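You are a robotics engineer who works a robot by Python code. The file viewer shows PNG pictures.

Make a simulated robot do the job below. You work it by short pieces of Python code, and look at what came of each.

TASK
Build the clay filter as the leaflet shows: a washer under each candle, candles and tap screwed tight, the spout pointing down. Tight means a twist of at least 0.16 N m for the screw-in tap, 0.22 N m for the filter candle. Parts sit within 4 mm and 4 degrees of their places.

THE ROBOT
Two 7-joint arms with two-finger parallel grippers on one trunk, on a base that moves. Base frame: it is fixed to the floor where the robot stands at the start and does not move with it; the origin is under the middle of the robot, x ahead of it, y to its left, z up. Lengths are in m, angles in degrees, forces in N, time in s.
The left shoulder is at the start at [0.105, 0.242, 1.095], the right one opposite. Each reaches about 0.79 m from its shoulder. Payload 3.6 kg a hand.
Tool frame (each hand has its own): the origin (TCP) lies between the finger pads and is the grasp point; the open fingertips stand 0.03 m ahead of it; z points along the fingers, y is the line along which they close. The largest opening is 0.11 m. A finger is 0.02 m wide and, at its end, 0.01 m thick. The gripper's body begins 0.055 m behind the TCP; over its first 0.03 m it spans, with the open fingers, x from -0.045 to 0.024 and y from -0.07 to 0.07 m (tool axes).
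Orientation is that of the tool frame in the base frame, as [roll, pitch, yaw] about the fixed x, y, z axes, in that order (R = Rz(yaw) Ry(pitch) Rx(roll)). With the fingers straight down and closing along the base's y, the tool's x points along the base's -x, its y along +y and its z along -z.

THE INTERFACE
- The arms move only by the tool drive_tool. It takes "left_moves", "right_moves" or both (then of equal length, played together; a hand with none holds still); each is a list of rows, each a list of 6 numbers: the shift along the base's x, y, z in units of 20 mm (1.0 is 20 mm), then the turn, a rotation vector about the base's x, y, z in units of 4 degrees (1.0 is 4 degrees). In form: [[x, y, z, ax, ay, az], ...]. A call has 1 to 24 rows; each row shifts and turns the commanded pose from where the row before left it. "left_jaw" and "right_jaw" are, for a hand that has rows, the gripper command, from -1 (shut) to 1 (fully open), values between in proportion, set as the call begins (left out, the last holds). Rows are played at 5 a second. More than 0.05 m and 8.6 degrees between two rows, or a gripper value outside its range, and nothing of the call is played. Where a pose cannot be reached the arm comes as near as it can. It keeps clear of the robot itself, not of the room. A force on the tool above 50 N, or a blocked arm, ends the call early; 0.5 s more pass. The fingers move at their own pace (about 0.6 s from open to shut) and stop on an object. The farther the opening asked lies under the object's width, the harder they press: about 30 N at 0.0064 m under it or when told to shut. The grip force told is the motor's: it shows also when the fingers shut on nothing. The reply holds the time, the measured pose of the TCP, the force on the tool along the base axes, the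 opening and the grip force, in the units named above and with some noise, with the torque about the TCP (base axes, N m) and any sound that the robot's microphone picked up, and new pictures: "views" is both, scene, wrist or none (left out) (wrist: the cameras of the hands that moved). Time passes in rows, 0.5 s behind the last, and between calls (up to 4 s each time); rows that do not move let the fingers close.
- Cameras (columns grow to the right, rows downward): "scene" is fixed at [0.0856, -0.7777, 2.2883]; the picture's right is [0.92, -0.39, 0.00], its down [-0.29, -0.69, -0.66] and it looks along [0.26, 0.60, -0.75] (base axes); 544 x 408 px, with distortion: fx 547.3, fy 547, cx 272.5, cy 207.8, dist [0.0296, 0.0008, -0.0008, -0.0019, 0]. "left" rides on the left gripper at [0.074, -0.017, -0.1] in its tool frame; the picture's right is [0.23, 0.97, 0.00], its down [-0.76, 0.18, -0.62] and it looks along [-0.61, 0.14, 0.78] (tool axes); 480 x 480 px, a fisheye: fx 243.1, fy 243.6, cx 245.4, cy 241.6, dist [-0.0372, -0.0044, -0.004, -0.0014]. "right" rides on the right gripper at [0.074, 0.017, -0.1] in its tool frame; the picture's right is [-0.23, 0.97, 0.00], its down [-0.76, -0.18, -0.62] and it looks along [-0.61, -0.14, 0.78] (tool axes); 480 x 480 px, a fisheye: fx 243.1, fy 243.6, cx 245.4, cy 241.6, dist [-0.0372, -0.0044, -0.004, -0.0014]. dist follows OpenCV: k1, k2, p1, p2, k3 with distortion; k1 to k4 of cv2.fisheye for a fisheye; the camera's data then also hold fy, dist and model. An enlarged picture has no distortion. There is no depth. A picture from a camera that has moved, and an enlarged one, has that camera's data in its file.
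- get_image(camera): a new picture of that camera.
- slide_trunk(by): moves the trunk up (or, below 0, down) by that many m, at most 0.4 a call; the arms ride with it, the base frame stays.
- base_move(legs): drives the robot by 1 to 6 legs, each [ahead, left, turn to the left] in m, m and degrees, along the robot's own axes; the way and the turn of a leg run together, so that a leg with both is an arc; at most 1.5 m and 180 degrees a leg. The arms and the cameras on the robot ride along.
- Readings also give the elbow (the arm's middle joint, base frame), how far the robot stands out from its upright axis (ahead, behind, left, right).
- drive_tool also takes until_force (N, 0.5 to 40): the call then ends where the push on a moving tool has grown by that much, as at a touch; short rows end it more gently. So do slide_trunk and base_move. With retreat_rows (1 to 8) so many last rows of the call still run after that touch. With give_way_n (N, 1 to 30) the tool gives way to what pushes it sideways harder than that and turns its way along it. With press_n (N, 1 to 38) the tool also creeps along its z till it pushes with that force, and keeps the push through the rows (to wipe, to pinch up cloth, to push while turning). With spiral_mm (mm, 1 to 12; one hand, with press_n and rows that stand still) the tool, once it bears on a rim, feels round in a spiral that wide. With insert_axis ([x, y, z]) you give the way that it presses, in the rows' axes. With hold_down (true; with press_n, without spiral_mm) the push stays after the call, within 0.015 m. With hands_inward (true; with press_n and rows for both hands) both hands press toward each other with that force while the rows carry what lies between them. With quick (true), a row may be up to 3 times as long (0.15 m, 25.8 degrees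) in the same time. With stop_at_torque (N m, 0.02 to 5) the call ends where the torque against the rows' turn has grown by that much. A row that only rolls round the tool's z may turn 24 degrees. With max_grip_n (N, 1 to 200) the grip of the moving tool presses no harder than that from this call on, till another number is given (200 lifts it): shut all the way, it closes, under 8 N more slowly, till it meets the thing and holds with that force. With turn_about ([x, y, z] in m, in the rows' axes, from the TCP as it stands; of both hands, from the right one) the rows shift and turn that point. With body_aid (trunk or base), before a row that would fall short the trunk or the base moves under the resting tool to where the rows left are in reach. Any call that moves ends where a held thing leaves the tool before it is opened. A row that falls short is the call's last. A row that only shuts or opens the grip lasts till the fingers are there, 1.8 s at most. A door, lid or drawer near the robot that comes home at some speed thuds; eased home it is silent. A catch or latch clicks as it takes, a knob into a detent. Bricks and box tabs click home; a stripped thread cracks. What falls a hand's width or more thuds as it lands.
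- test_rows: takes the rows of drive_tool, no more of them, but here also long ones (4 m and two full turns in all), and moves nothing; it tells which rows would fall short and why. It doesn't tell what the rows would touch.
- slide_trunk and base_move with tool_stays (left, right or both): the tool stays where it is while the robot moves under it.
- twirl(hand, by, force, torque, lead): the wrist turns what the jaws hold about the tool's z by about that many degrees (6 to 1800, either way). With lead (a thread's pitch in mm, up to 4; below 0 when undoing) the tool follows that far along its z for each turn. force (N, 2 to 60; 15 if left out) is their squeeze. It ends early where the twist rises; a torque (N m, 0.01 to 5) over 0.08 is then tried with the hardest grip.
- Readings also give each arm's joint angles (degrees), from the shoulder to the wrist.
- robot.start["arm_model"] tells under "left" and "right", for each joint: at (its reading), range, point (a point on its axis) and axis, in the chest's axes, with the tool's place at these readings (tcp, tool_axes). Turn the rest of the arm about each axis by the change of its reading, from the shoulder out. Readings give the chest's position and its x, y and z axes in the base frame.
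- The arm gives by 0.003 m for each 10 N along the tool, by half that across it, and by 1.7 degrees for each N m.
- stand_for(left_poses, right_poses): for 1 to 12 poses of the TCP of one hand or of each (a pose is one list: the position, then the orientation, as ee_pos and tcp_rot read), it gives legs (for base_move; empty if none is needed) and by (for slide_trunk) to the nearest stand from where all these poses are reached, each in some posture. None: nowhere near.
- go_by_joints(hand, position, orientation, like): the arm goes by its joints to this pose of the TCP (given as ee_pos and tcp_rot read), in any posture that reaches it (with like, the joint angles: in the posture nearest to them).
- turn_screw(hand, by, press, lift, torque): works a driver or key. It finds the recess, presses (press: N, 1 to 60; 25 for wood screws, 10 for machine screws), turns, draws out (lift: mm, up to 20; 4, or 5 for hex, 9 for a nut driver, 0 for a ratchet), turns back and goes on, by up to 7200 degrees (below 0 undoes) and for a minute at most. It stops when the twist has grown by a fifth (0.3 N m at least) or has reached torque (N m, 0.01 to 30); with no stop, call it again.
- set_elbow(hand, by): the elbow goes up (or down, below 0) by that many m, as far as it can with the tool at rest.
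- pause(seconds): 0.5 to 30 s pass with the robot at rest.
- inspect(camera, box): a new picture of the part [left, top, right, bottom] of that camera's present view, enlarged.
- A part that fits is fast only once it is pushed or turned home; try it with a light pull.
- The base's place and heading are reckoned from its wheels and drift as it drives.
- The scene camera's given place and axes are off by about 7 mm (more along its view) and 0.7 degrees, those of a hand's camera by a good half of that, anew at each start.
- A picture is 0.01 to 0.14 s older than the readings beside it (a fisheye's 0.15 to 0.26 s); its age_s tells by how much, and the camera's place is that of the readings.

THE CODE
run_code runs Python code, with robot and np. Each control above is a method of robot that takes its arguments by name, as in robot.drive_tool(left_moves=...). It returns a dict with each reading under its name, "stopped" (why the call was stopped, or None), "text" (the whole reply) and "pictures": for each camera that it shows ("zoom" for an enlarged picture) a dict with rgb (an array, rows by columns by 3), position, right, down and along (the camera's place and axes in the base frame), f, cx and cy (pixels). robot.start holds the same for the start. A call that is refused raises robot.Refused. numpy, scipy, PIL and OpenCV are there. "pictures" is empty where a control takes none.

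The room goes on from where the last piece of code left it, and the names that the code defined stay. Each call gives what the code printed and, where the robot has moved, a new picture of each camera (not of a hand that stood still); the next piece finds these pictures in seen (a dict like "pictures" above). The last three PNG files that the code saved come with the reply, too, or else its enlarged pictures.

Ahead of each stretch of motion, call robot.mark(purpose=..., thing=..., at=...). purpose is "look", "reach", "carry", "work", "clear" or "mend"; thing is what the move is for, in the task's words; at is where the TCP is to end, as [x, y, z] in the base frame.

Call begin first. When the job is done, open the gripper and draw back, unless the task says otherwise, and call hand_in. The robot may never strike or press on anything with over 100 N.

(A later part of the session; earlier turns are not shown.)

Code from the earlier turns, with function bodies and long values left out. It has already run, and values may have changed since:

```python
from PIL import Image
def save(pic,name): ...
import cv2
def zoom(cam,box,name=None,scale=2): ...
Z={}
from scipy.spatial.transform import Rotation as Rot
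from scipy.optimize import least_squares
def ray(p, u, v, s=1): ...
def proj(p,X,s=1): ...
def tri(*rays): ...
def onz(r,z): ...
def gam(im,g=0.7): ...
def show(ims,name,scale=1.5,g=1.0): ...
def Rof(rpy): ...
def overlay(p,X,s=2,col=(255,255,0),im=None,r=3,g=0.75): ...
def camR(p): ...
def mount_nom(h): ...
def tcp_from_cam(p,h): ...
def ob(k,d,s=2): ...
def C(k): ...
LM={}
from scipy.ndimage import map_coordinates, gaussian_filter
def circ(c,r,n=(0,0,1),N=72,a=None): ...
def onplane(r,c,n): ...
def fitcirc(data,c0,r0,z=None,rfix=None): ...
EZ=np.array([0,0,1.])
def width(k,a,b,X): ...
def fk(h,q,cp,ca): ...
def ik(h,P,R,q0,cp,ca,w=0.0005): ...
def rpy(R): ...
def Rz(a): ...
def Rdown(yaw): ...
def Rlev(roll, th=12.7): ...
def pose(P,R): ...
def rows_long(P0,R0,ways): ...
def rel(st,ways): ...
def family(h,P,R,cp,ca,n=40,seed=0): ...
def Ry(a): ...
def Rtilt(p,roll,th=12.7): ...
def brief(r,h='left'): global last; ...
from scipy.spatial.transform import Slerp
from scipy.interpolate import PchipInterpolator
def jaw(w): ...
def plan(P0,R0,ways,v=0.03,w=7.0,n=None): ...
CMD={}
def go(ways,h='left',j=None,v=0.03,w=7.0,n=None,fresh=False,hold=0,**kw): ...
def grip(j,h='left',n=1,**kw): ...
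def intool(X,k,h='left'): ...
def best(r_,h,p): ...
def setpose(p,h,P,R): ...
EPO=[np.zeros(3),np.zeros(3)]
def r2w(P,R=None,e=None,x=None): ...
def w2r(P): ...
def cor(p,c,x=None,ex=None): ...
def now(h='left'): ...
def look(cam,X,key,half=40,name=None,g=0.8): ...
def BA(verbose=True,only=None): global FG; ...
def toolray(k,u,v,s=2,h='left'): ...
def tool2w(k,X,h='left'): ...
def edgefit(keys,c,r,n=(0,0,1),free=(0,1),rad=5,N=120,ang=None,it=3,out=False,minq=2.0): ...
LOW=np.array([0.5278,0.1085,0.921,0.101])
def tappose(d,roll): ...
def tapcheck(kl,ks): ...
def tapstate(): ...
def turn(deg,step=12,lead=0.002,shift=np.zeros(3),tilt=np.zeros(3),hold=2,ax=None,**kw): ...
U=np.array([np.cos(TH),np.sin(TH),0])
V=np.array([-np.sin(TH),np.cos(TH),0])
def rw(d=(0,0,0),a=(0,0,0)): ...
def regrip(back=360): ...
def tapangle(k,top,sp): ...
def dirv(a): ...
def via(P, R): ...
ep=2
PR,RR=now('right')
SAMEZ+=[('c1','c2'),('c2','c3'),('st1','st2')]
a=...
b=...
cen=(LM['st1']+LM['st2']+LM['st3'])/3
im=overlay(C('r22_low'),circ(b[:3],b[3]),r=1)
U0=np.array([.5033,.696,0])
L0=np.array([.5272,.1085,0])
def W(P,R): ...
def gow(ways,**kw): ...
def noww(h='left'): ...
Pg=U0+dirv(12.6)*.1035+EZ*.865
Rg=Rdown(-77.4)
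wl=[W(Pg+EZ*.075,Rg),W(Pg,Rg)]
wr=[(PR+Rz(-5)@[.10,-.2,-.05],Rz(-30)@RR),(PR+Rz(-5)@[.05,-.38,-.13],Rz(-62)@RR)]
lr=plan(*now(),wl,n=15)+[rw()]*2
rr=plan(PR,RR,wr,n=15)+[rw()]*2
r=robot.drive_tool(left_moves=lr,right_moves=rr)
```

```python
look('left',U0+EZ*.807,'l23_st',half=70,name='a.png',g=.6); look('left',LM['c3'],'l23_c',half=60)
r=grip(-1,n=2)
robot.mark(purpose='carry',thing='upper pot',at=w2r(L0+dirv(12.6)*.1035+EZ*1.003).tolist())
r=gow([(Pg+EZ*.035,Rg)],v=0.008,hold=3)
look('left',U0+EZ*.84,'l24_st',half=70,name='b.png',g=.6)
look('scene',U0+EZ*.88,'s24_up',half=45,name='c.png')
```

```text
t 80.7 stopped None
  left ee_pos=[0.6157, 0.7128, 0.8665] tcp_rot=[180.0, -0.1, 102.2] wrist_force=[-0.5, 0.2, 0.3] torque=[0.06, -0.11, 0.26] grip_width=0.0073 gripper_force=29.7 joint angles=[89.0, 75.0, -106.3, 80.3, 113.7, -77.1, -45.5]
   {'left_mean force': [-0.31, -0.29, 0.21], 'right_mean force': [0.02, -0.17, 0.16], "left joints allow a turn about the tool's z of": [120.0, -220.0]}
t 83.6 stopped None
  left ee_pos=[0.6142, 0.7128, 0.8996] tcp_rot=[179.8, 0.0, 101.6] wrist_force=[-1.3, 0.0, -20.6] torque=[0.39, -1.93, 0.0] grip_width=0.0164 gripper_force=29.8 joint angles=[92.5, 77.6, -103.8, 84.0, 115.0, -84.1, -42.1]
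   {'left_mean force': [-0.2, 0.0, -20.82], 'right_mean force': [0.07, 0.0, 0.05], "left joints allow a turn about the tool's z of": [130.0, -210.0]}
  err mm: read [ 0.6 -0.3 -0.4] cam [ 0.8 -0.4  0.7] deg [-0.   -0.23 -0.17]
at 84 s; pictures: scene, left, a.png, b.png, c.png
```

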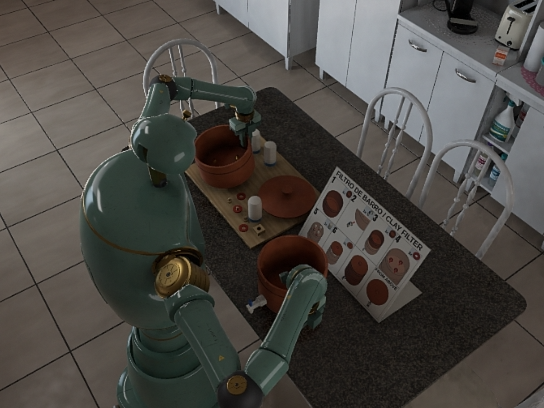

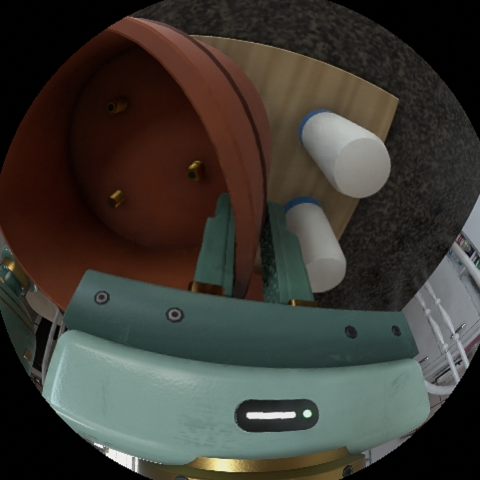

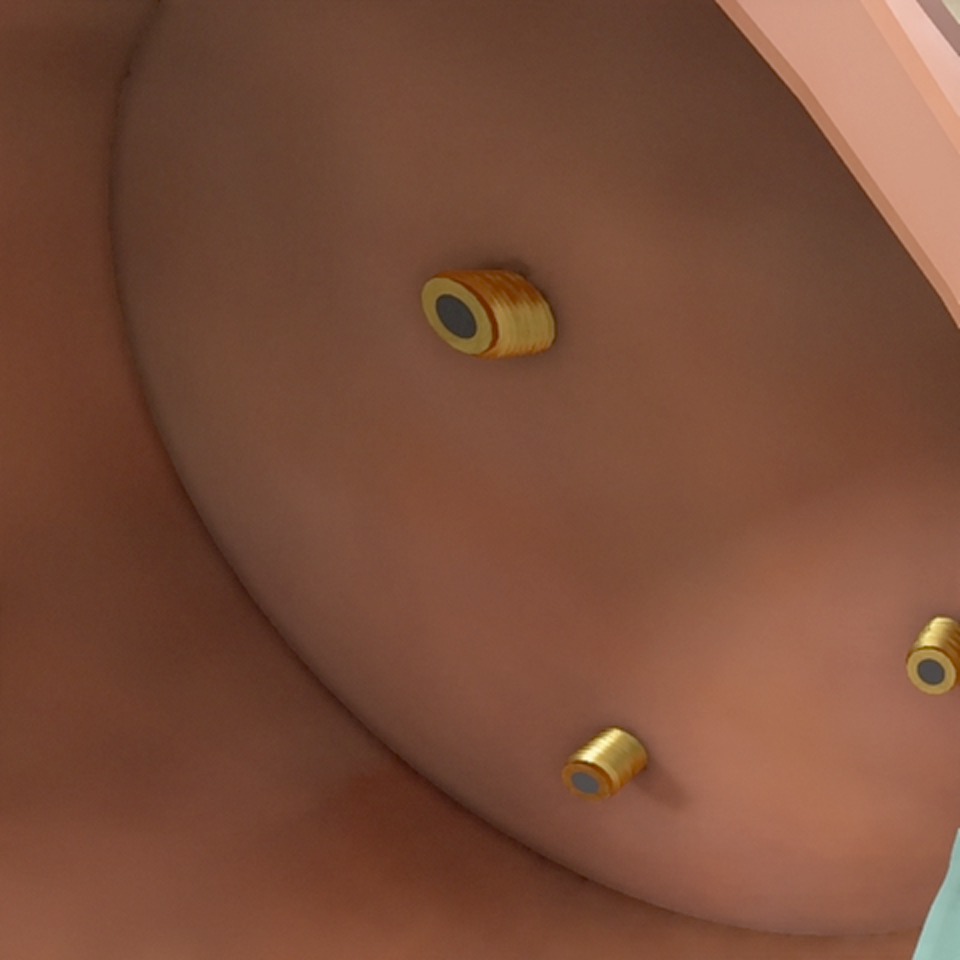

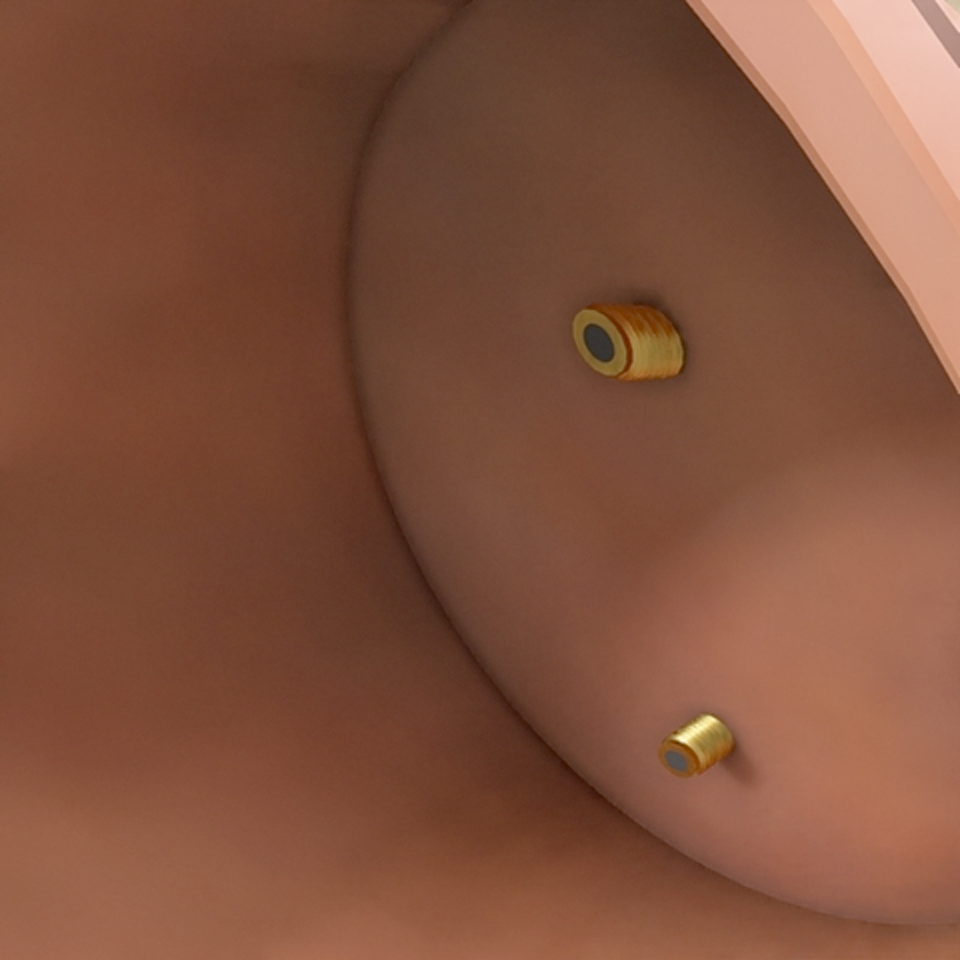

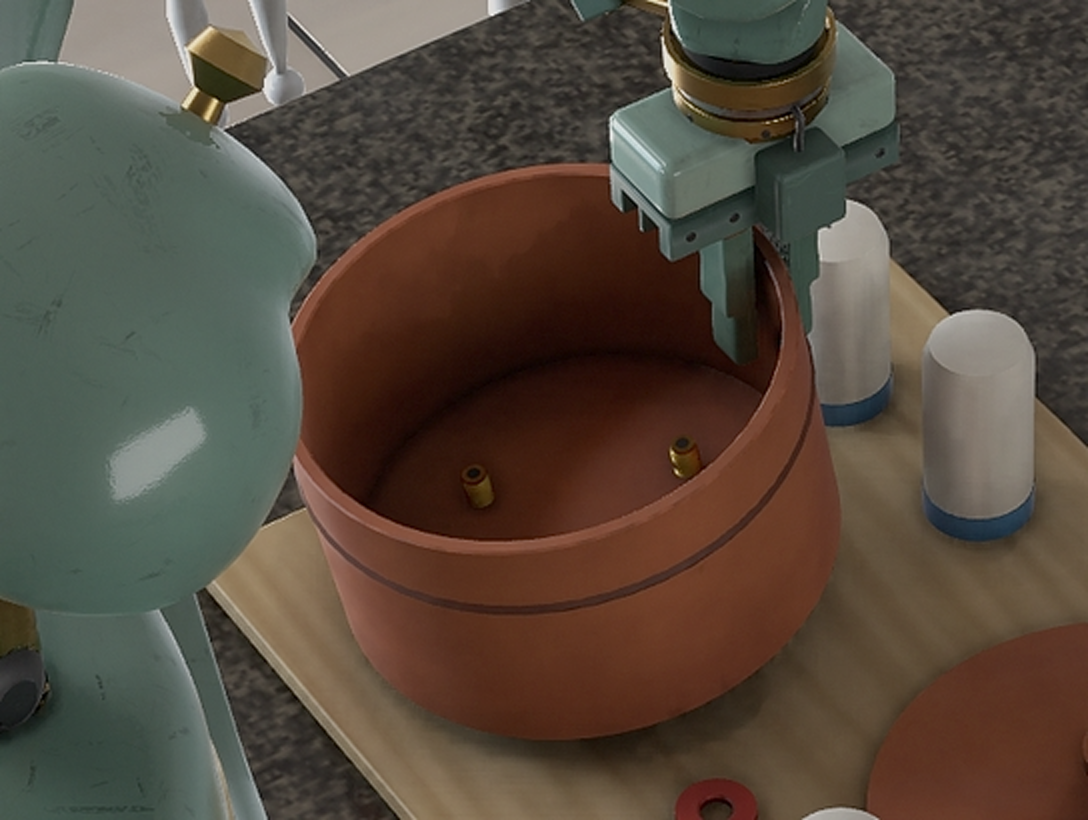

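```python
def studs(tag,guess):
    out=[]
    for i,X in enumerate(guess):
        k=f'l{tag}_s{i}'; look('left',X,k,half=40)
        im=Z[k]['rgb'].astype(float); g=gaussian_filter(im,(1.5,1.5,0))
        m=((g[...,2]/(g[...,0]+1e-3))>0.6)&(g.sum(2)<330)
        n,lab,st,ce=cv2.connectedComponentsWithStats(m.astype(np.uint8))
        c=[j for j in range(1,n) if 60<st[j,4]<2500 and st[j,4]>0.6*st[j,2]*st[j,3]]
        uv0=proj(C(k),X)[0]
        if not c: out.append(None); continue
        j=min(c,key=lambda j:np.linalg.norm(ce[j]-uv0)); out.append((k,ce[j])); print(k,ce[j],st[j,4],uv0)
    return out
SM=np.array([dirv(a)*.052 for a in(12.6,132.6,252.6)])
def potpose(o,c0):
    def f(x):
        R=Rot.from_rotvec(x[3:]).as_matrix(); return np.concatenate([proj(C(k),x[:3]+R@SM[i])[0]-uv for i,(k,uv) in enumerate(o)])
    s=least_squares(f,np.r_[c0,0,0,0],x_scale=.001); x=s.x
    print('stud plane centre',x[:3],'tilt about U,V,Z',np.round(np.degrees([x[3:]@U,x[3:]@V,x[5]]),2)); return x[:3],Rot.from_rotvec(x[3:]).as_matrix()
g=[U0+s+EZ*.828+U*.012 for s in SM]
o=studs('24',g); c,R=potpose(o,U0+EZ*.83)
P,Rh=noww(); print('rim in tool',Rh.T@(c+R@(dirv(12.6)*.1035+EZ*.094)-P),'low edge z',(c+R@(-dirv(12.6)*.095-EZ*.034))[2])
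r=robot.pause(seconds=1.0); brief(r)
o=studs('25',g); c,R=potpose(o,U0+EZ*.83)
P,Rh=noww(); print('rim in tool',Rh.T@(c+R@(dirv(12.6)*.1035+EZ*.094)-P))
show([Z[k]['rgb'] for k,_ in o],'a.png',1,.6)
```

```text
l24_s0 [239.6593 280.8052] 1001 [263.2221 269.6795]
l24_s1 [327.8735 313.6163] 245 [317.9544 319.2432]
l24_s2 [287.7346 248.037 ] 324 [283.67   267.2823]
stud plane centre [0.5131 0.6985 0.8251] tilt about U,V,Z [-0.12 -8.5  -0.63]
rim in tool [ 0.     -0.0056 -0.0333] low edge z 0.7774171215837907
t 84.6 stopped None
  left ee_pos=[0.6139, 0.7129, 0.8997] tcp_rot=[179.9, 0.0, 101.6] wrist_force=[0.3, 1.0, -19.6] torque=[0.38, -1.91, 0.02] grip_width=0.0165 gripper_force=30.0 joint angles=[92.6, 77.6, -103.8, 84.1, 115.0, -84.2, -42.1]
   {'left_mean force': [-0.02, -0.05, -20.89], 'right_mean force': [-0.23, 0.21, 0.15]}
l25_s0 [240.8325 280.8325] 1003 [264.5783 268.1038]
l25_s1 [329.1532 313.8383] 235 [319.244  318.9677]
l25_s2 [289.3292 247.6771] 319 [285.3224 266.2903]
stud plane centre [0.5131 0.6984 0.8253] tilt about U,V,Z [-0.09 -8.61 -0.66]
rim in tool [ 0.     -0.0057 -0.0334]
at 85 s; pictures: scene, a.png
```

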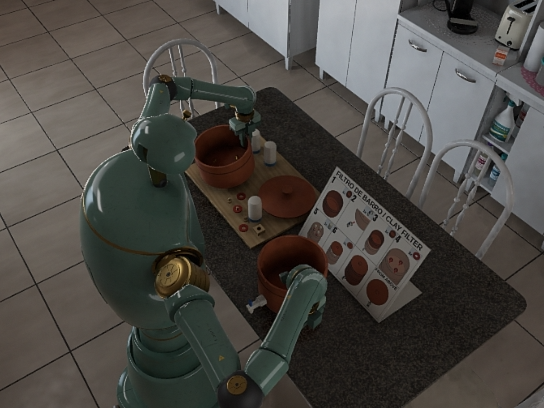

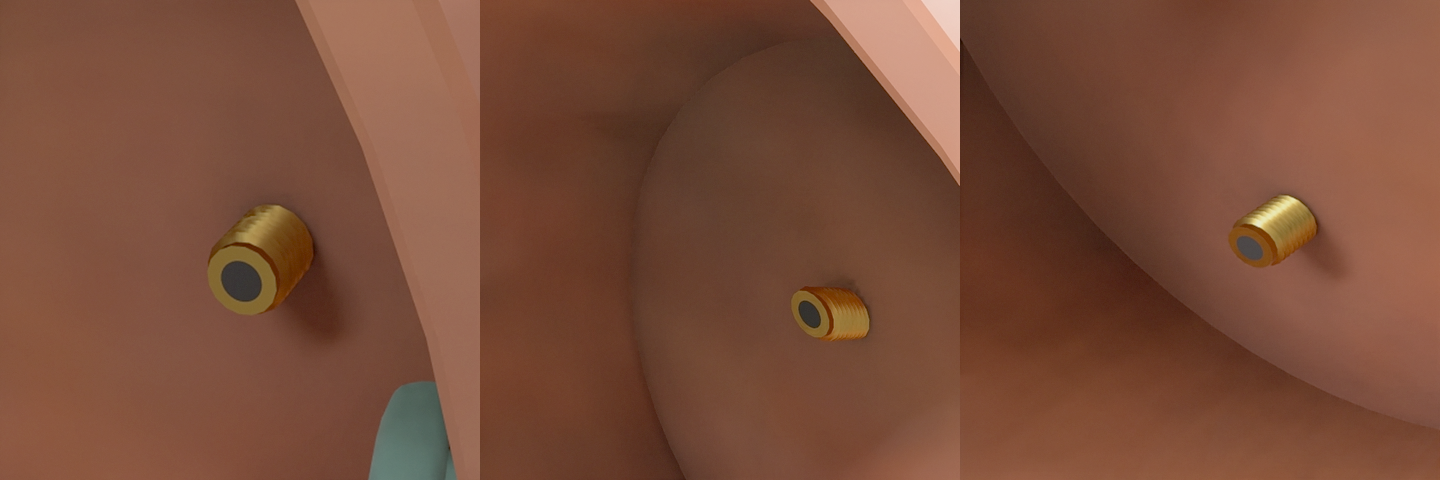

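```python
robot.mark(purpose='mend',thing='upper pot',at=w2r(Pg+U*.015-EZ*.016).tolist())
P,Rh=noww()
r=gow([(P-EZ*.005,Rg),(P-EZ*.019+U*.0085,Rg),(P-EZ*.0325+U*.0155,Rg)],v=0.005,fresh=True,hold=2)
o=studs('26',[U0+s+EZ*.807+U*.015 for s in SM]); c,R=potpose(o,U0+EZ*.81)
P,Rh=noww(); print('rim in tool',Rh.T@(c+R@(dirv(12.6)*.1035+EZ*.094)-P))
```

```text
t 87.5 stopped None
  left ee_pos=[0.6293, 0.7174, 0.8682] tcp_rot=[-179.5, -0.1, 102.4] wrist_force=[-1.8, 0.6, -16.6] torque=[0.18, -1.76, -0.02] grip_width=0.0077 gripper_force=29.7 joint angles=[95.4, 73.3, -111.4, 77.7, 116.9, -78.7, -46.4]
   {'left_mean force': [-0.04, -0.25, -17.95], 'right_mean force': [-0.31, -0.02, 0.11], "left joints allow a turn about the tool's z of": [120.0, -220.0]}
  err mm: read [-0.3  1.7  0.4] cam [-0.3  1.2  0.6] deg [-0.04  0.37  0.38]
l26_s0 [268.5239 267.9981] 1044 [268.6374 273.6605]
l26_s2 [292.9362 264.7148] 298 [293.92   266.9712]
Traceback (most recent call last):
  File "code61", line 5, in <module>
    o=studs('26',[U0+s+EZ*.807+U*.015 for s in SM]); c,R=potpose(o,U0+EZ*.81)
                                                         ~~~~~~~^^^^^^^^^^^^^
  File "code60", line 18, in potpose
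    s=least_squares(f,np.r_[c0,0,0,0],x_scale=.001); x=s.x
  File "code60", line 17, in f
    R=Rot.from_rotvec(x[3:]).as_matrix(); return np.concatenate([proj(C(k),x[:3]+R@SM[i])[0]-uv for i,(k,uv) in enumerate(o)])
                                                                                                      ^^^^^^
TypeError: cannot unpack non-iterable NoneType object
at 87 s; pictures: scene, left, 355_zoom.png, 357_zoom.png, 359_zoom.png
```

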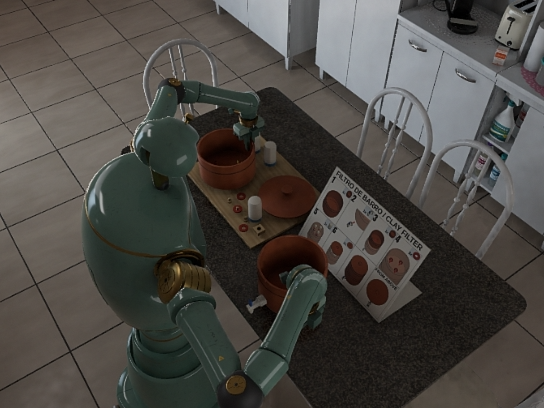

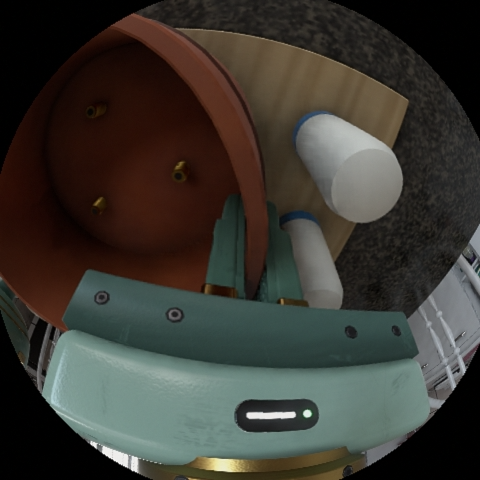

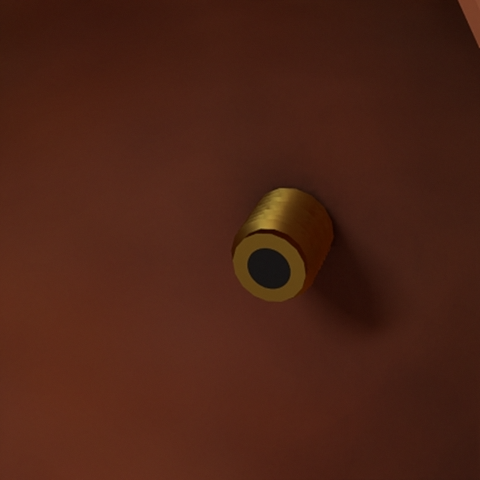

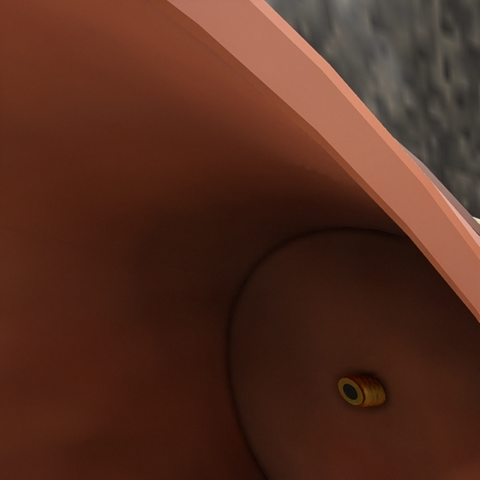

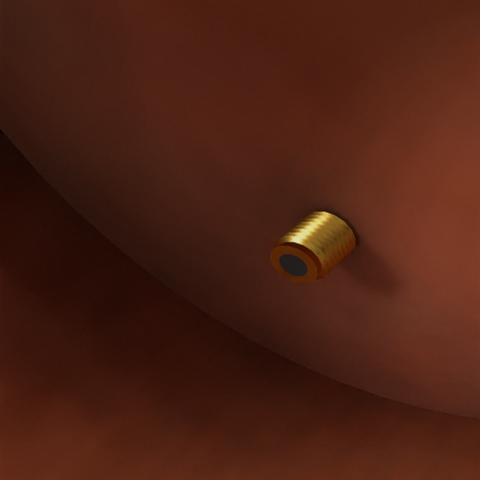

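```python
o[1]=('l26_s1',np.array([349.5,392])); c,R=potpose(o,U0+EZ*.81)
P,Rh=noww(); print('rim in tool',Rh.T@(c+R@(dirv(12.6)*.1035+EZ*.094)-P))
r=robot.drive_tool(left_moves=[rw(-EZ*.001)]*2); brief(r)
U1=np.array([c[0],c[1],0]); Pg2=U1+dirv(12.6)*.1032+EZ*.8490
CMD['left']=now()
rows=[rw()]+plan(*CMD['left'],[W(Pg2,Rg)],v=.006)
r=robot.drive_tool(left_moves=rows,left_jaw=jaw(.016),until_force=8); brief(r); print(noww()[0]-Pg2)
r=grip(-1,n=2)
r=gow([(Pg2+EZ*.025,Rg)],v=0.005,hold=3,fresh=True)
def studs(tag,guess,half=30):
    out=[]
    for i,X in enumerate(guess):
        k=f'l{tag}_s{i}'; look('left',X,k,half=half)
        im=Z[k]['rgb'].astype(float); g=gaussian_filter(im,(1.2,1.2,0))
        m=((g[...,2]/(g[...,0]+1e-3))>0.55)&(g.sum(2)<330)
        n,lab,st,ce=cv2.connectedComponentsWithStats(m.astype(np.uint8))
        c=[j for j in range(1,n) if 40<st[j,4]<4000 and st[j,4]>0.55*st[j,2]*st[j,3]]
        uv0=proj(C(k),X)[0]
        if not c: out.append(None); continue
        j=min(c,key=lambda j:np.linalg.norm(ce[j]-uv0)); out.append((k,ce[j])); print(k,ce[j],st[j,4],uv0)
    return out
o=studs('27',[U1+s+EZ*.83 for s in SM])
if all(o):
    c,R=potpose(o,U1+EZ*.83)
    P,Rh=noww(); print('rim in tool',Rh.T@(c+R@(dirv(12.6)*.1035+EZ*.094)-P))
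look('scene',U0+EZ*.88,'s27_up',half=45,name='c.png')
```

```text
stud plane centre [0.5177 0.6997 0.8069] tilt about U,V,Z [0.23 0.49 0.03]
rim in tool [-0.0008 -0.0006 -0.0319]
t 88.0 stopped None
  left ee_pos=[0.6283, 0.7178, 0.8676] tcp_rot=[-179.5, -0.1, 102.1] wrist_force=[1.6, 2.0, -13.1] torque=[0.06, -1.9, -0.05] grip_width=0.0078 gripper_force=30.4 joint angles=[95.3, 73.1, -111.3, 77.5, 117.0, -78.8, -46.7]
   {"left joints allow a turn about the tool's z of": [120.0, -220.0]}
t 89.3 stopped stopped in row 1 (left hand): the force on the tool changed by as much as was asked; the commanded pose now lies on the row's line, as far along as the tool got
  left ee_pos=[0.6316, 0.717, 0.8684] tcp_rot=[180.0, -0.1, 102.1] wrist_force=[0.4, -0.3, 0.8] torque=[0.01, 0.02, 0.0] grip_width=0.0157 gripper_force=0.0 joint angles=[95.0, 72.9, -110.8, 77.1, 116.7, -78.4, -47.0]
   {"left joints allow a turn about the tool's z of": [120.0, -220.0], 'stopped in row 1 (left hand)': "the force on the tool changed by as much as was asked; the commanded pose now lies on the row's line, as far along as the tool got"}
[0.0038 0.0001 0.0207]
t 90.1 stopped None
  left ee_pos=[0.6334, 0.7154, 0.869] tcp_rot=[-180.0, -0.2, 101.6] wrist_force=[3.6, 2.8, -0.8] torque=[-0.39, 0.34, -0.24] grip_width=0.0071 gripper_force=30.3 joint angles=[94.9, 72.8, -110.8, 77.1, 116.7, -78.5, -47.3]
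   {'left_mean force': [1.38, 1.13, 0.24], 'right_mean force': [0.02, 0.05, 0.07], "left joints allow a turn about the tool's z of": [120.0, -220.0]}
t 91.4 stopped None
  left ee_pos=[0.63, 0.718, 0.8689] tcp_rot=[179.7, 0.0, 102.2] wrist_force=[3.9, 1.2, -7.6] torque=[0.04, -0.19, -0.04] grip_width=0.0071 gripper_force=30.1 joint angles=[95.2, 74.0, -110.8, 78.6, 116.0, -78.4, -46.2]
   {'left_mean force': [4.02, 0.82, -7.1], 'right_mean force': [0.02, -0.2, 0.24], "left joints allow a turn about the tool's z of": [120.0, -220.0]}
  err mm: read [ 2.3  1.5 -5.1] cam [-1.1 -0.6 -4.3] deg [ 0.19 -0.19  0.31]
l27_s0 [292.0579 162.1783] 2193 [238.4236 268.7151]
l27_s1 [384.4813 298.7456] 401 [310.2852 306.9825]
l27_s2 [350.8508 181.3778] 630 [269.1262 256.0308]
stud plane centre [0.5174 0.7003 0.8074] tilt about U,V,Z [-0.09 -0.36  0.41]
rim in tool [ 0.0007 -0.0011 -0.0323]
at 91 s; pictures: scene, c.png
```

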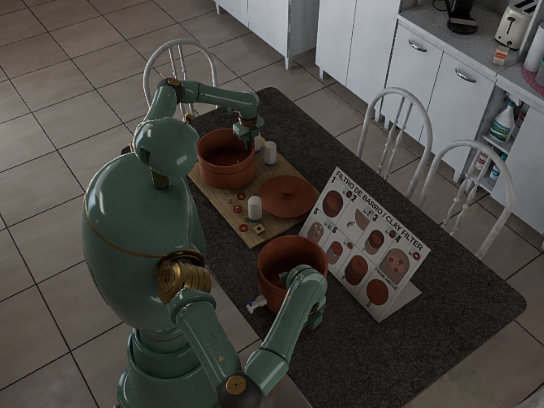

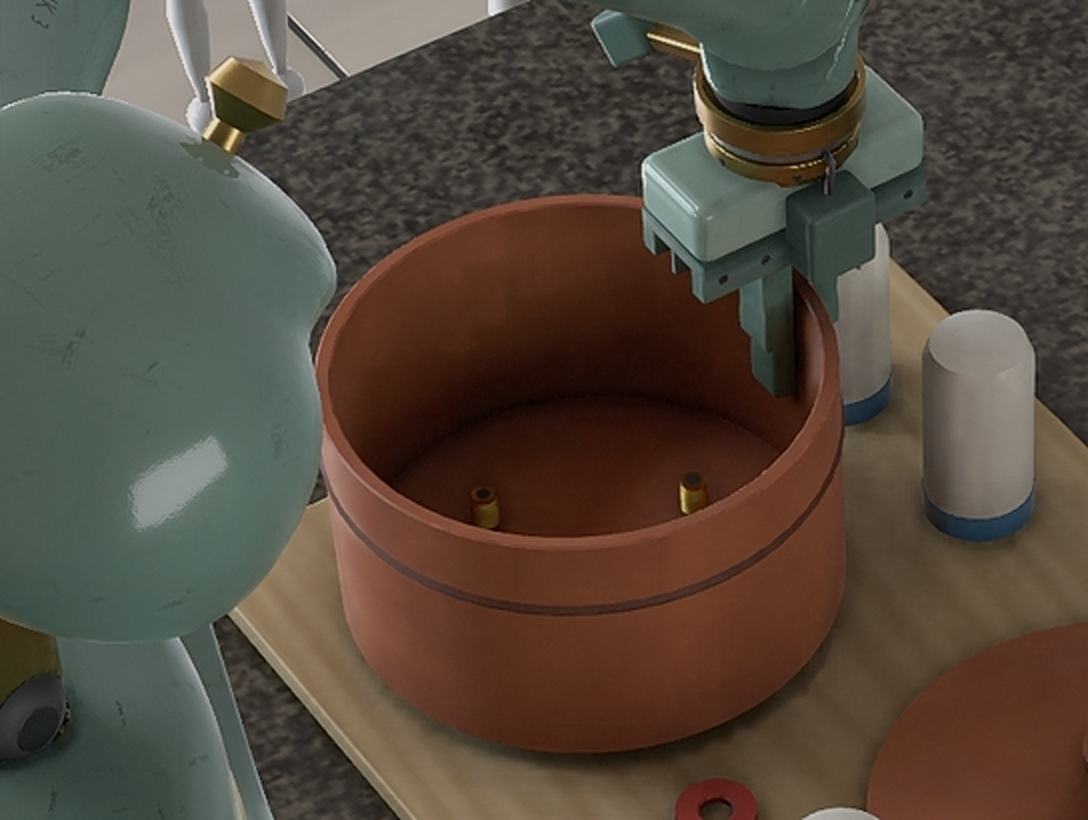

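```python
r=grip(jaw(.018),n=1)
U1=np.array([.5175,.7001,0]); Pg2=U1+dirv(12.6)*.1032+EZ*.8488
r=gow([(Pg2+EZ*.012,Rg),(Pg2,Rg)],v=0.005,fresh=True,until_force=8,hold=2); print(noww()[0]-Pg2)
o=studs('28',[U1+s+EZ*.807 for s in SM])
if all(o):
    c,R=potpose(o,U1+EZ*.81)
    P,Rh=noww(); print('rim in tool',Rh.T@(c+R@(dirv(12.6)*.1035+EZ*.094)-P))
look('scene',Pg2+EZ*.04,'s28_up',half=26,name='c.png',g=.6)
```

```text
t 93.4 stopped None
  left ee_pos=[0.6319, 0.7193, 0.87] tcp_rot=[-179.9, 0.1, 102.2] wrist_force=[0.4, 0.4, 0.3] torque=[0.0, -0.03, 0.02] grip_width=0.0184 gripper_force=0.1 joint angles=[94.7, 73.2, -110.4, 76.9, 117.1, -78.6, -47.4]
   {'left_mean force': [0.68, -0.1, -0.46], 'right_mean force': [-0.03, -0.09, -0.34], "left joints allow a turn about the tool's z of": [120.0, -220.0]}
t 95.4 stopped None
  left ee_pos=[0.6265, 0.717, 0.8512] tcp_rot=[180.0, 0.1, 102.3] wrist_force=[-1.0, 0.3, -0.6] torque=[-0.02, -0.04, -0.03] grip_width=0.0184 gripper_force=0.0 joint angles=[92.1, 72.8, -110.5, 76.8, 115.8, -75.1, -48.1]
   {'left_mean force': [-0.25, 0.19, -0.06], 'right_mean force': [0.04, 0.13, -0.23], "left joints allow a turn about the tool's z of": [120.0, -220.0]}
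  err mm: read [-1.1  0.   2.4] cam [-2.4 -1.7  1.6] deg [-0.17 -0.08  0.26]
[-0.0012 -0.0007  0.003 ]
l28_s0 [233.7587 246.5244] 2607 [247.888 254.583]
l28_s1 [308.42   303.9683] 600 [315.2504 305.2614]
l28_s2 [268.5277 250.8773] 758 [273.9798 252.8591]
stud plane centre [0.5161 0.6998 0.8065] tilt about U,V,Z [-0.05 -0.08  0.37]
rim in tool [ 0.001   0.0002 -0.0488]
at 95 s; pictures: scene, left, c.png
```

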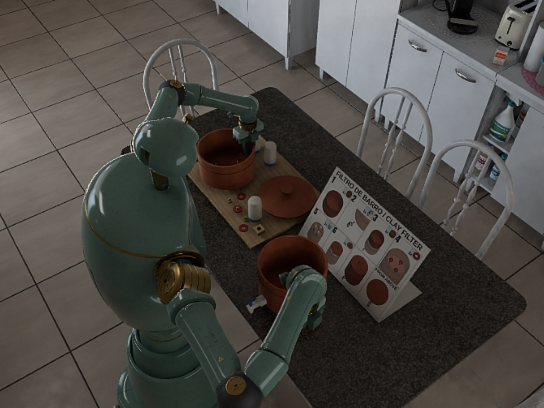

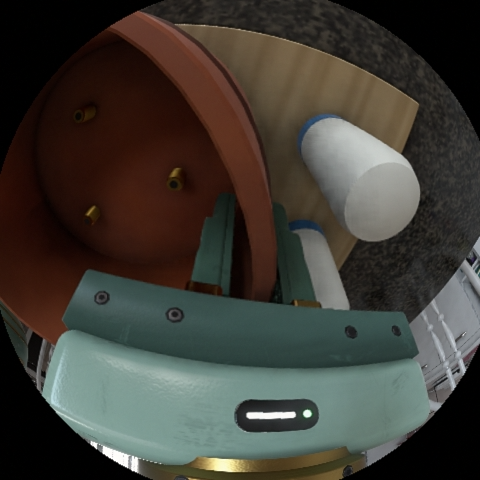

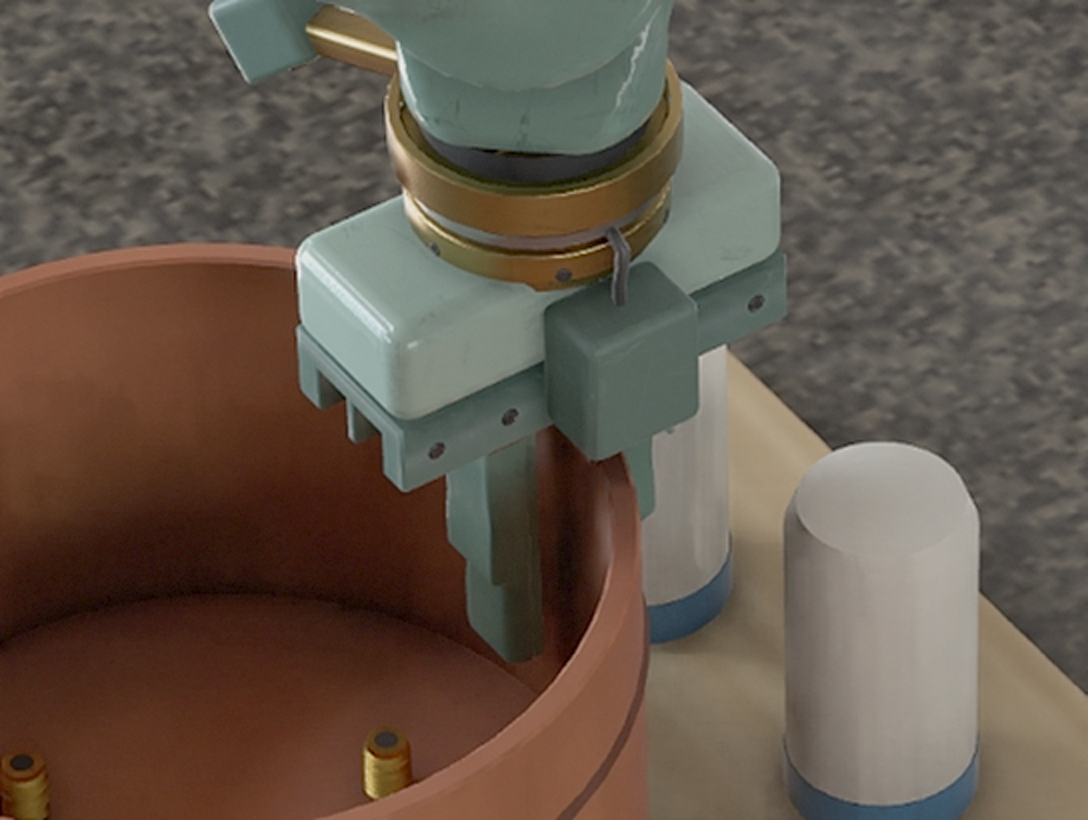

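```python
r=robot.drive_tool(left_moves=[rw(-EZ*.003+V*.0007)]); brief(r)
r=grip(-1,n=1)
robot.mark(purpose='carry',thing='upper pot',at=w2r(L0+dirv(12.6)*.1035+EZ*.987).tolist())
r=gow([(Pg2+EZ*.03-U*.003,Rg)],v=0.006,hold=3,fresh=True)
o=studs('29',[U1+s+EZ*.832 for s in SM])
if all(o):
    c,R=potpose(o,U1+EZ*.83)
    P,Rh=noww(); print('rim in tool',Rh.T@(c+R@(dirv(12.6)*.1035+EZ*.094)-P))
look('scene',U1+EZ*.88,'s29_up',half=45,name='c.png')
```

```text
t 96.1 stopped None
  left ee_pos=[0.6278, 0.7169, 0.8481] tcp_rot=[-179.9, 0.1, 102.3] wrist_force=[0.5, 0.7, -1.0] torque=[0.0, -0.05, -0.01] grip_width=0.0184 gripper_force=0.0 joint angles=[91.6, 72.4, -110.5, 76.1, 115.9, -74.7, -48.7]
   {"left joints allow a turn about the tool's z of": [120.0, -220.0]}
t 97.4 stopped None
  left ee_pos=[0.6278, 0.7168, 0.8477] tcp_rot=[180.0, -0.1, 102.3] wrist_force=[1.3, 0.0, -0.9] torque=[-0.55, 0.27, -0.08] grip_width=0.0072 gripper_force=30.4 joint angles=[91.7, 72.5, -110.6, 76.5, 115.4, -74.9, -48.1]
   {'left_mean force': [0.52, -0.45, -0.18], 'right_mean force': [-0.12, -0.11, 0.22], "left joints allow a turn about the tool's z of": [120.0, -220.0]}
t 99.7 stopped None
  left ee_pos=[0.6283, 0.7171, 0.8806] tcp_rot=[179.3, 0.1, 101.5] wrist_force=[-0.3, 0.0, -19.5] torque=[0.43, -2.11, 0.02] grip_width=0.0075 gripper_force=30.3 joint angles=[95.2, 75.2, -108.5, 80.0, 115.8, -80.6, -45.7]
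   {'left_mean force': [-0.11, 0.0, -20.68], 'right_mean force': [-0.23, 0.2, 0.08], "left joints allow a turn about the tool's z of": [120.0, -220.0]}
  err mm: read [3.7 0.7 1.8] cam [3.6 0.2 2.4] deg [-0.   -0.76 -0.46]
l29_s0 [247.6821 293.204 ] 2529 [263.9956 275.3078]
l29_s1 [298.1831 300.3901] 628 [316.1994 308.3076]
l29_s2 [261.1631 271.2931] 754 [284.6956 262.8964]
stud plane centre [0.5171 0.7015 0.8371] tilt about U,V,Z [-0.41 -1.2  -0.37]
rim in tool [ 0.0009 -0.0015 -0.0527]
at 100 s; pictures: scene, left, c.png
```

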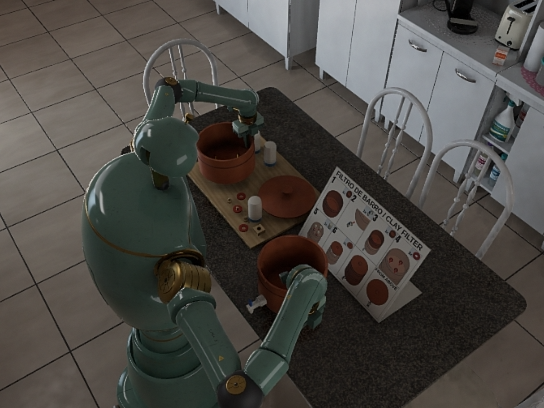

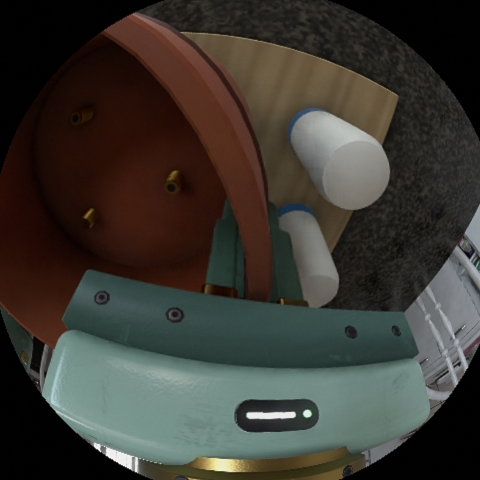

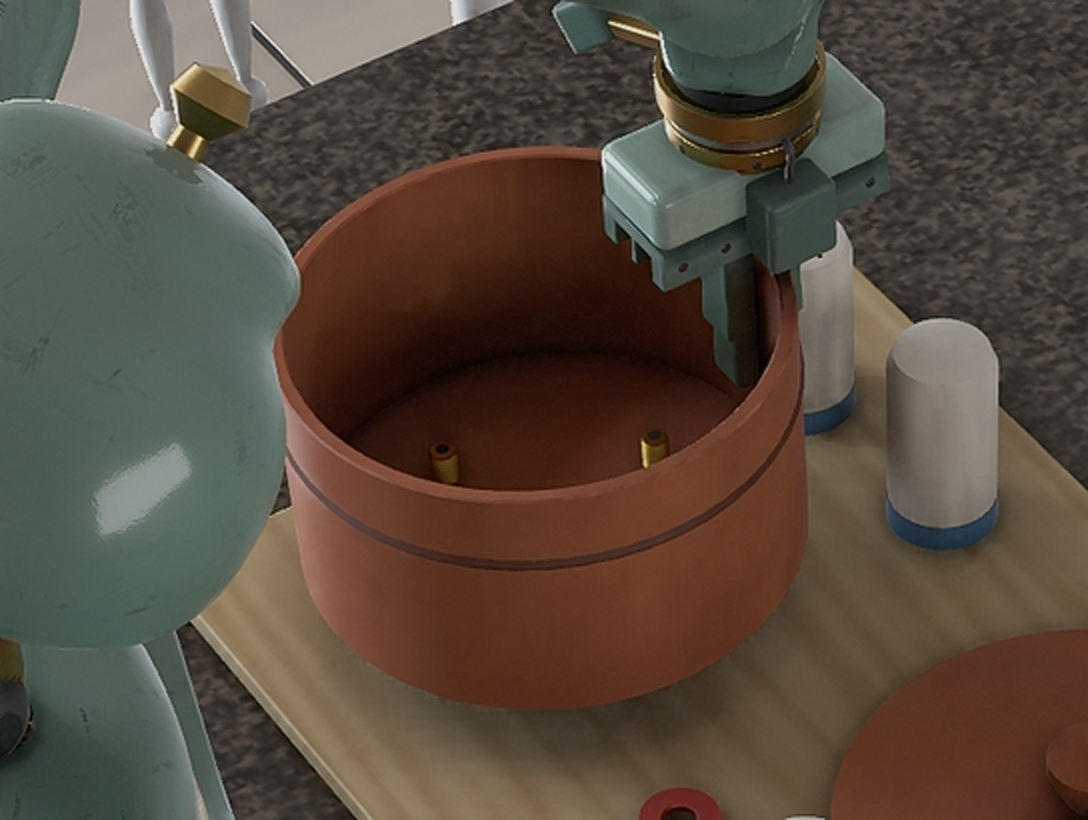

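```python
def plan(P0,R0,ways,v=0.03,w=7.0,n=None):
    Ps=np.array([P0]+[np.array(p,float) for p,_ in ways]); Rs=Rot.from_matrix([R0]+[r for _,r in ways])
    seg=np.array([max(np.linalg.norm(Ps[i+1]-Ps[i])/v,np.degrees((Rs[i+1]*Rs[i].inv()).magnitude())/w,1e-3) for i in range(len(ways))])
    s=np.r_[0,np.cumsum(seg)]
    N=n or max(2,int(np.ceil(s[-1]+RAMP-0.9)))
    wt=np.minimum(1,np.minimum((np.arange(N)+1)/RAMP,(N-np.arange(N))/RAMP)); t=np.clip(np.r_[0,np.cumsum(wt)]/wt.sum()*s[-1],0,s[-1])
    P=PchipInterpolator(s,Ps)(t); R=Slerp(s,Rs)(t)
    return [[float(x) for x in np.r_[(P[i+1]-P[i])/.02,np.degrees((R[i+1]*R[i].inv()).as_rotvec())/4]] for i in range(N)]
RAMP=5
P,Rh=noww(); c_in=Rh.T@(c-P); R_in=Rh.T@R
Rt=R_in.T; Pt=L0+EZ*(0.921+0.016+0.034)-Rt@c_in; print(Pt,rpy(Rt))
w=[([.617,.69,.965],Rt),([.62,.58,1.012],Rt),([.625,.35,1.025],Rt),(Pt,Rt)]
print(robot.test_rows(left_moves=plan(*now(),[W(*x) for x in w],n=24))['text'])
r=gow(w,n=24,fresh=True); RAMP=2.5
r=robot.pause(seconds=0.5); brief(r)
o=studs('30',[L0+s+EZ*.971 for s in SM])
if all(o):
    c,R=potpose(o,L0+EZ*.97)
    P,Rh=noww(); print('rim in tool',Rh.T@(c+R@(dirv(12.6)*.1035+EZ*.094)-P))
look('scene',L0+EZ*.95,'s30_up',half=50)
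im=overlay(C('s30_up'),circ(L0+EZ*.921,.1075),r=1); overlay(C('s30_up'),circ(c+R@EZ*.094,.107,R[:,2]),r=1,im=im,col=(0,255,0)); overlay(C('s30_up'),circ(c-R@EZ*.024,.107,R[:,2]),r=1,im=im,col=(0,255,255)); Image.fromarray(im).save('a.png')
look('right',L0+EZ*.9+[-.03,-.1,0],'r30',half=50,name='b.png')
```

```text
[0.6294 0.1307 1.0123] [-179.49170653528884, -0.3069288974137409, 102.51295487789193]
every row is in reach
t 105.8 stopped None
  left ee_pos=[0.6292, 0.1235, 1.0102] tcp_rot=[-178.7, -0.3, 101.9] wrist_force=[0.1, 0.2, -20.7] torque=[0.44, -2.13, -0.01] grip_width=0.0078 gripper_force=30.0 joint angles=[109.2, -0.7, -104.2, 70.3, 136.0, -97.0, 24.9]
   {"left joints allow a turn about the tool's z of": [230.0, -170.0]}
  err mm: read [-3.1 -1.4 -2.1] cam [-3.3 -4.3 -0.9] deg [-0.2   0.71  0.09]
t 106.3 stopped None
  left ee_pos=[0.6292, 0.1233, 1.0101] tcp_rot=[-178.7, -0.3, 101.9] wrist_force=[0.1, -0.2, -21.0] torque=[0.5, -2.11, -0.01] grip_width=0.0078 gripper_force=29.5 joint angles=[109.2, -0.7, -104.2, 70.3, 136.0, -97.0, 24.9]
   {'left_mean force': [-0.23, 0.15, -20.68], 'right_mean force': [0.15, 0.05, 0.06]}
l30_s0 [210.5226 282.8778] 2495 [247.7029 279.7868]
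l30_s1 [299.9845 323.4836] 517 [313.6078 316.3886]
l30_s2 [256.2493 269.6915] 726 [275.0112 266.2235]
stud plane centre [0.524  0.1057 0.9699] tilt about U,V,Z [0.01 0.69 0.04]
rim in tool [ 0.0007 -0.0015 -0.0522]
at 106 s; pictures: scene, left, a.png, b.png
```

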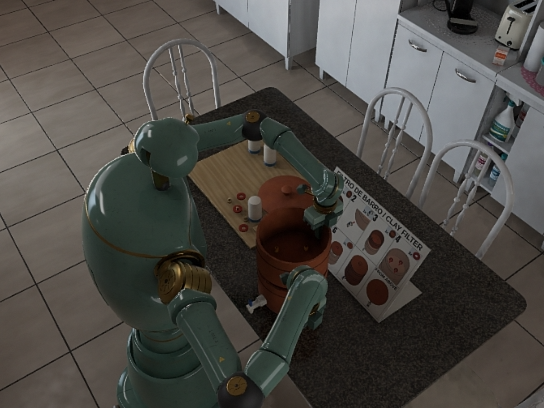

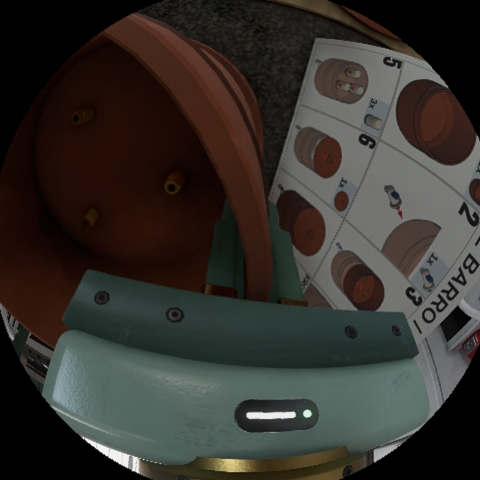

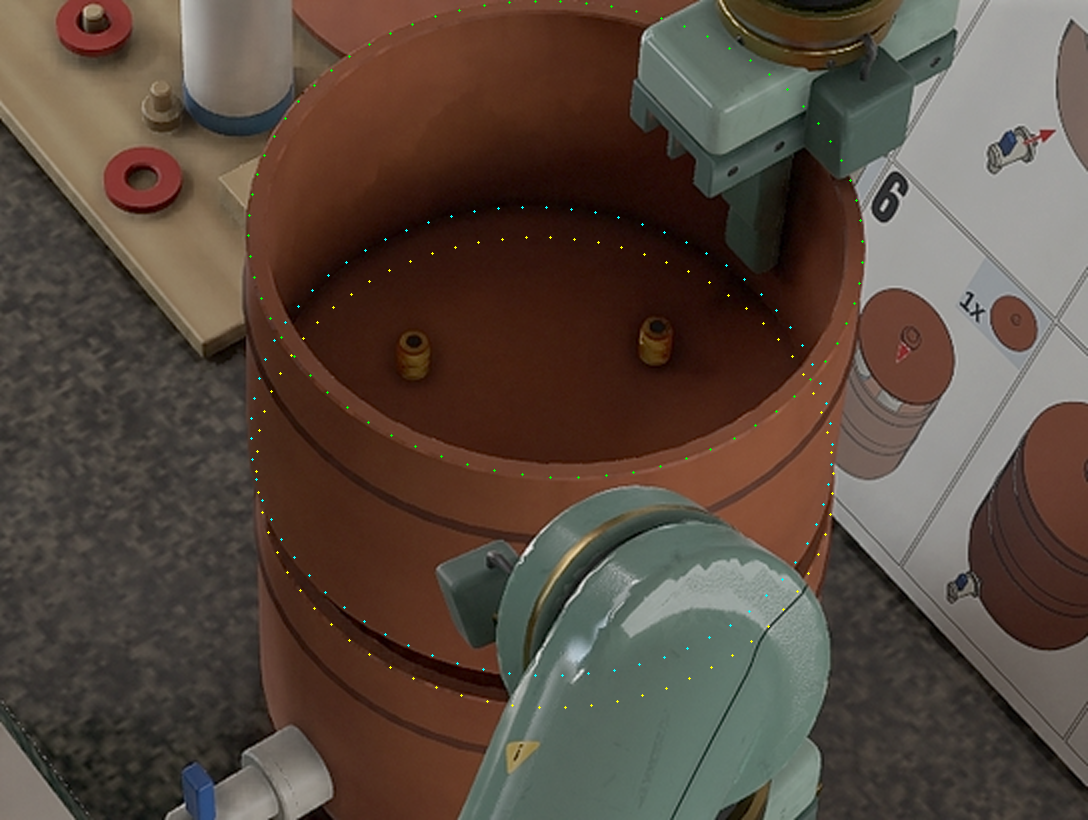

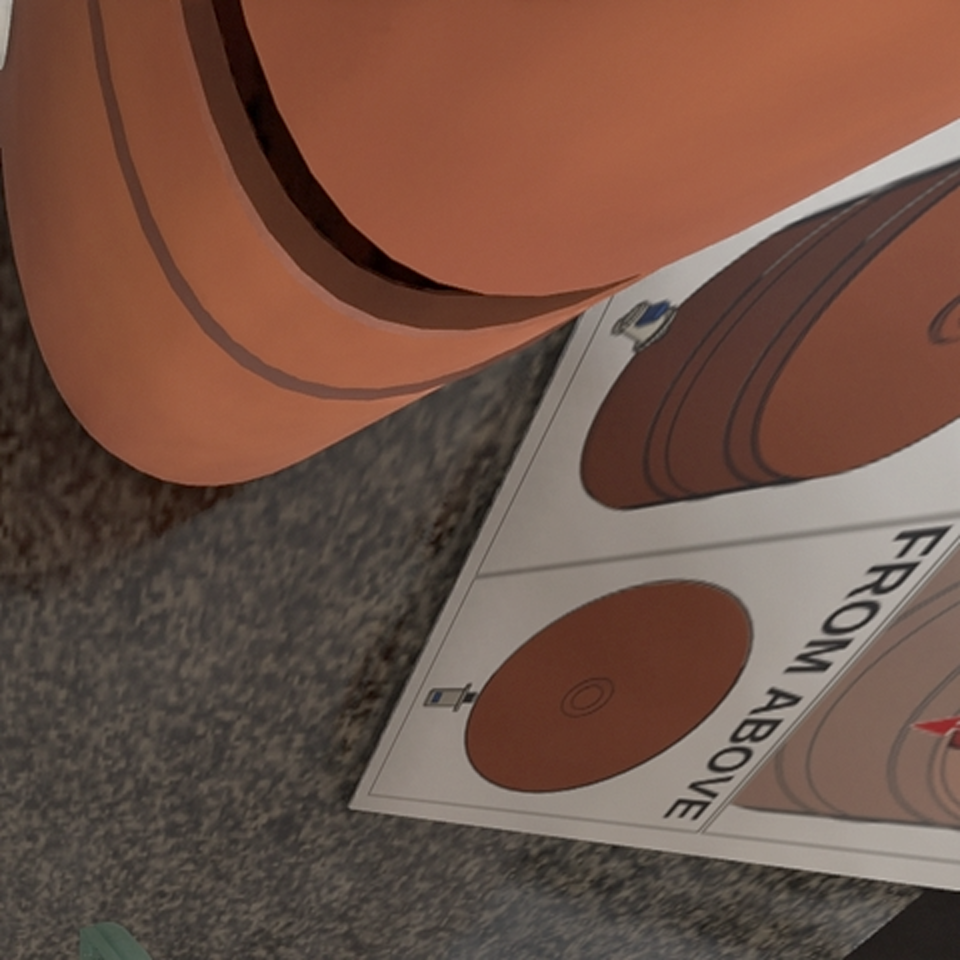

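```python
for i,uv in ((0,(657,327)),(1,(414,341))):
    X,e=tri(ray(C('s30_up'),*uv,2),ray(C(o[i][0]),*o[i][1])); print(X-(c+R@SM[i]),e)
P,Rh=noww(); c_in=Rh.T@(c-P); R_in=Rh.T@R; Rt=R_in.T
def potat(z): return (L0+EZ*z-Rt@c_in,Rt)
r=gow([potat(.961),potat(.938)],v=0.003,fresh=True,until_force=12)
o=studs('31',[L0+s+EZ*.945 for s in SM])
if all(o): c,R=potpose(o,L0+EZ*.95)
look('scene',L0+EZ*.95,'s31_up',half=50,name='a.png')
look('right',L0+EZ*.9+[-.03,-.1,0],'r31',half=50,name='b.png')
```

```text
[0.     0.0001 0.0001] [0.0, 0.0]
[0.0002 0.0002 0.0004] [0.1, 0.1]
t 109.5 stopped stopped in row 13 (left hand): the force on the tool changed by as much as was asked; the commanded pose now lies on the row's line, as far along as the tool got
  left ee_pos=[0.6353, 0.1252, 0.9855] tcp_rot=[-179.5, -0.3, 101.8] wrist_force=[-0.7, 0.8, -20.1] torque=[0.36, -2.14, -0.03] grip_width=0.0075 gripper_force=29.5 joint angles=[106.4, -0.5, -104.9, 70.0, 132.0, -94.9, 23.8]
   {"left joints allow a turn about the tool's z of": [230.0, -170.0], 'stopped in row 13 (left hand)': "the force on the tool changed by as much as was asked; the commanded pose now lies on the row's line, as far along as the tool got"}
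l31_s0 [276.5782 256.4981] 2359 [246.6512 257.4393]
l31_s1 [328.9191 305.3234] 470 [312.654 304.388]
l31_s2 [291.9296 253.262 ] 668 [273.3577 255.7582]
stud plane centre [0.5296 0.1093 0.944 ] tilt about U,V,Z [ 0.06  0.13 -0.19]
at 110 s; pictures: scene, left, a.png, b.png
```

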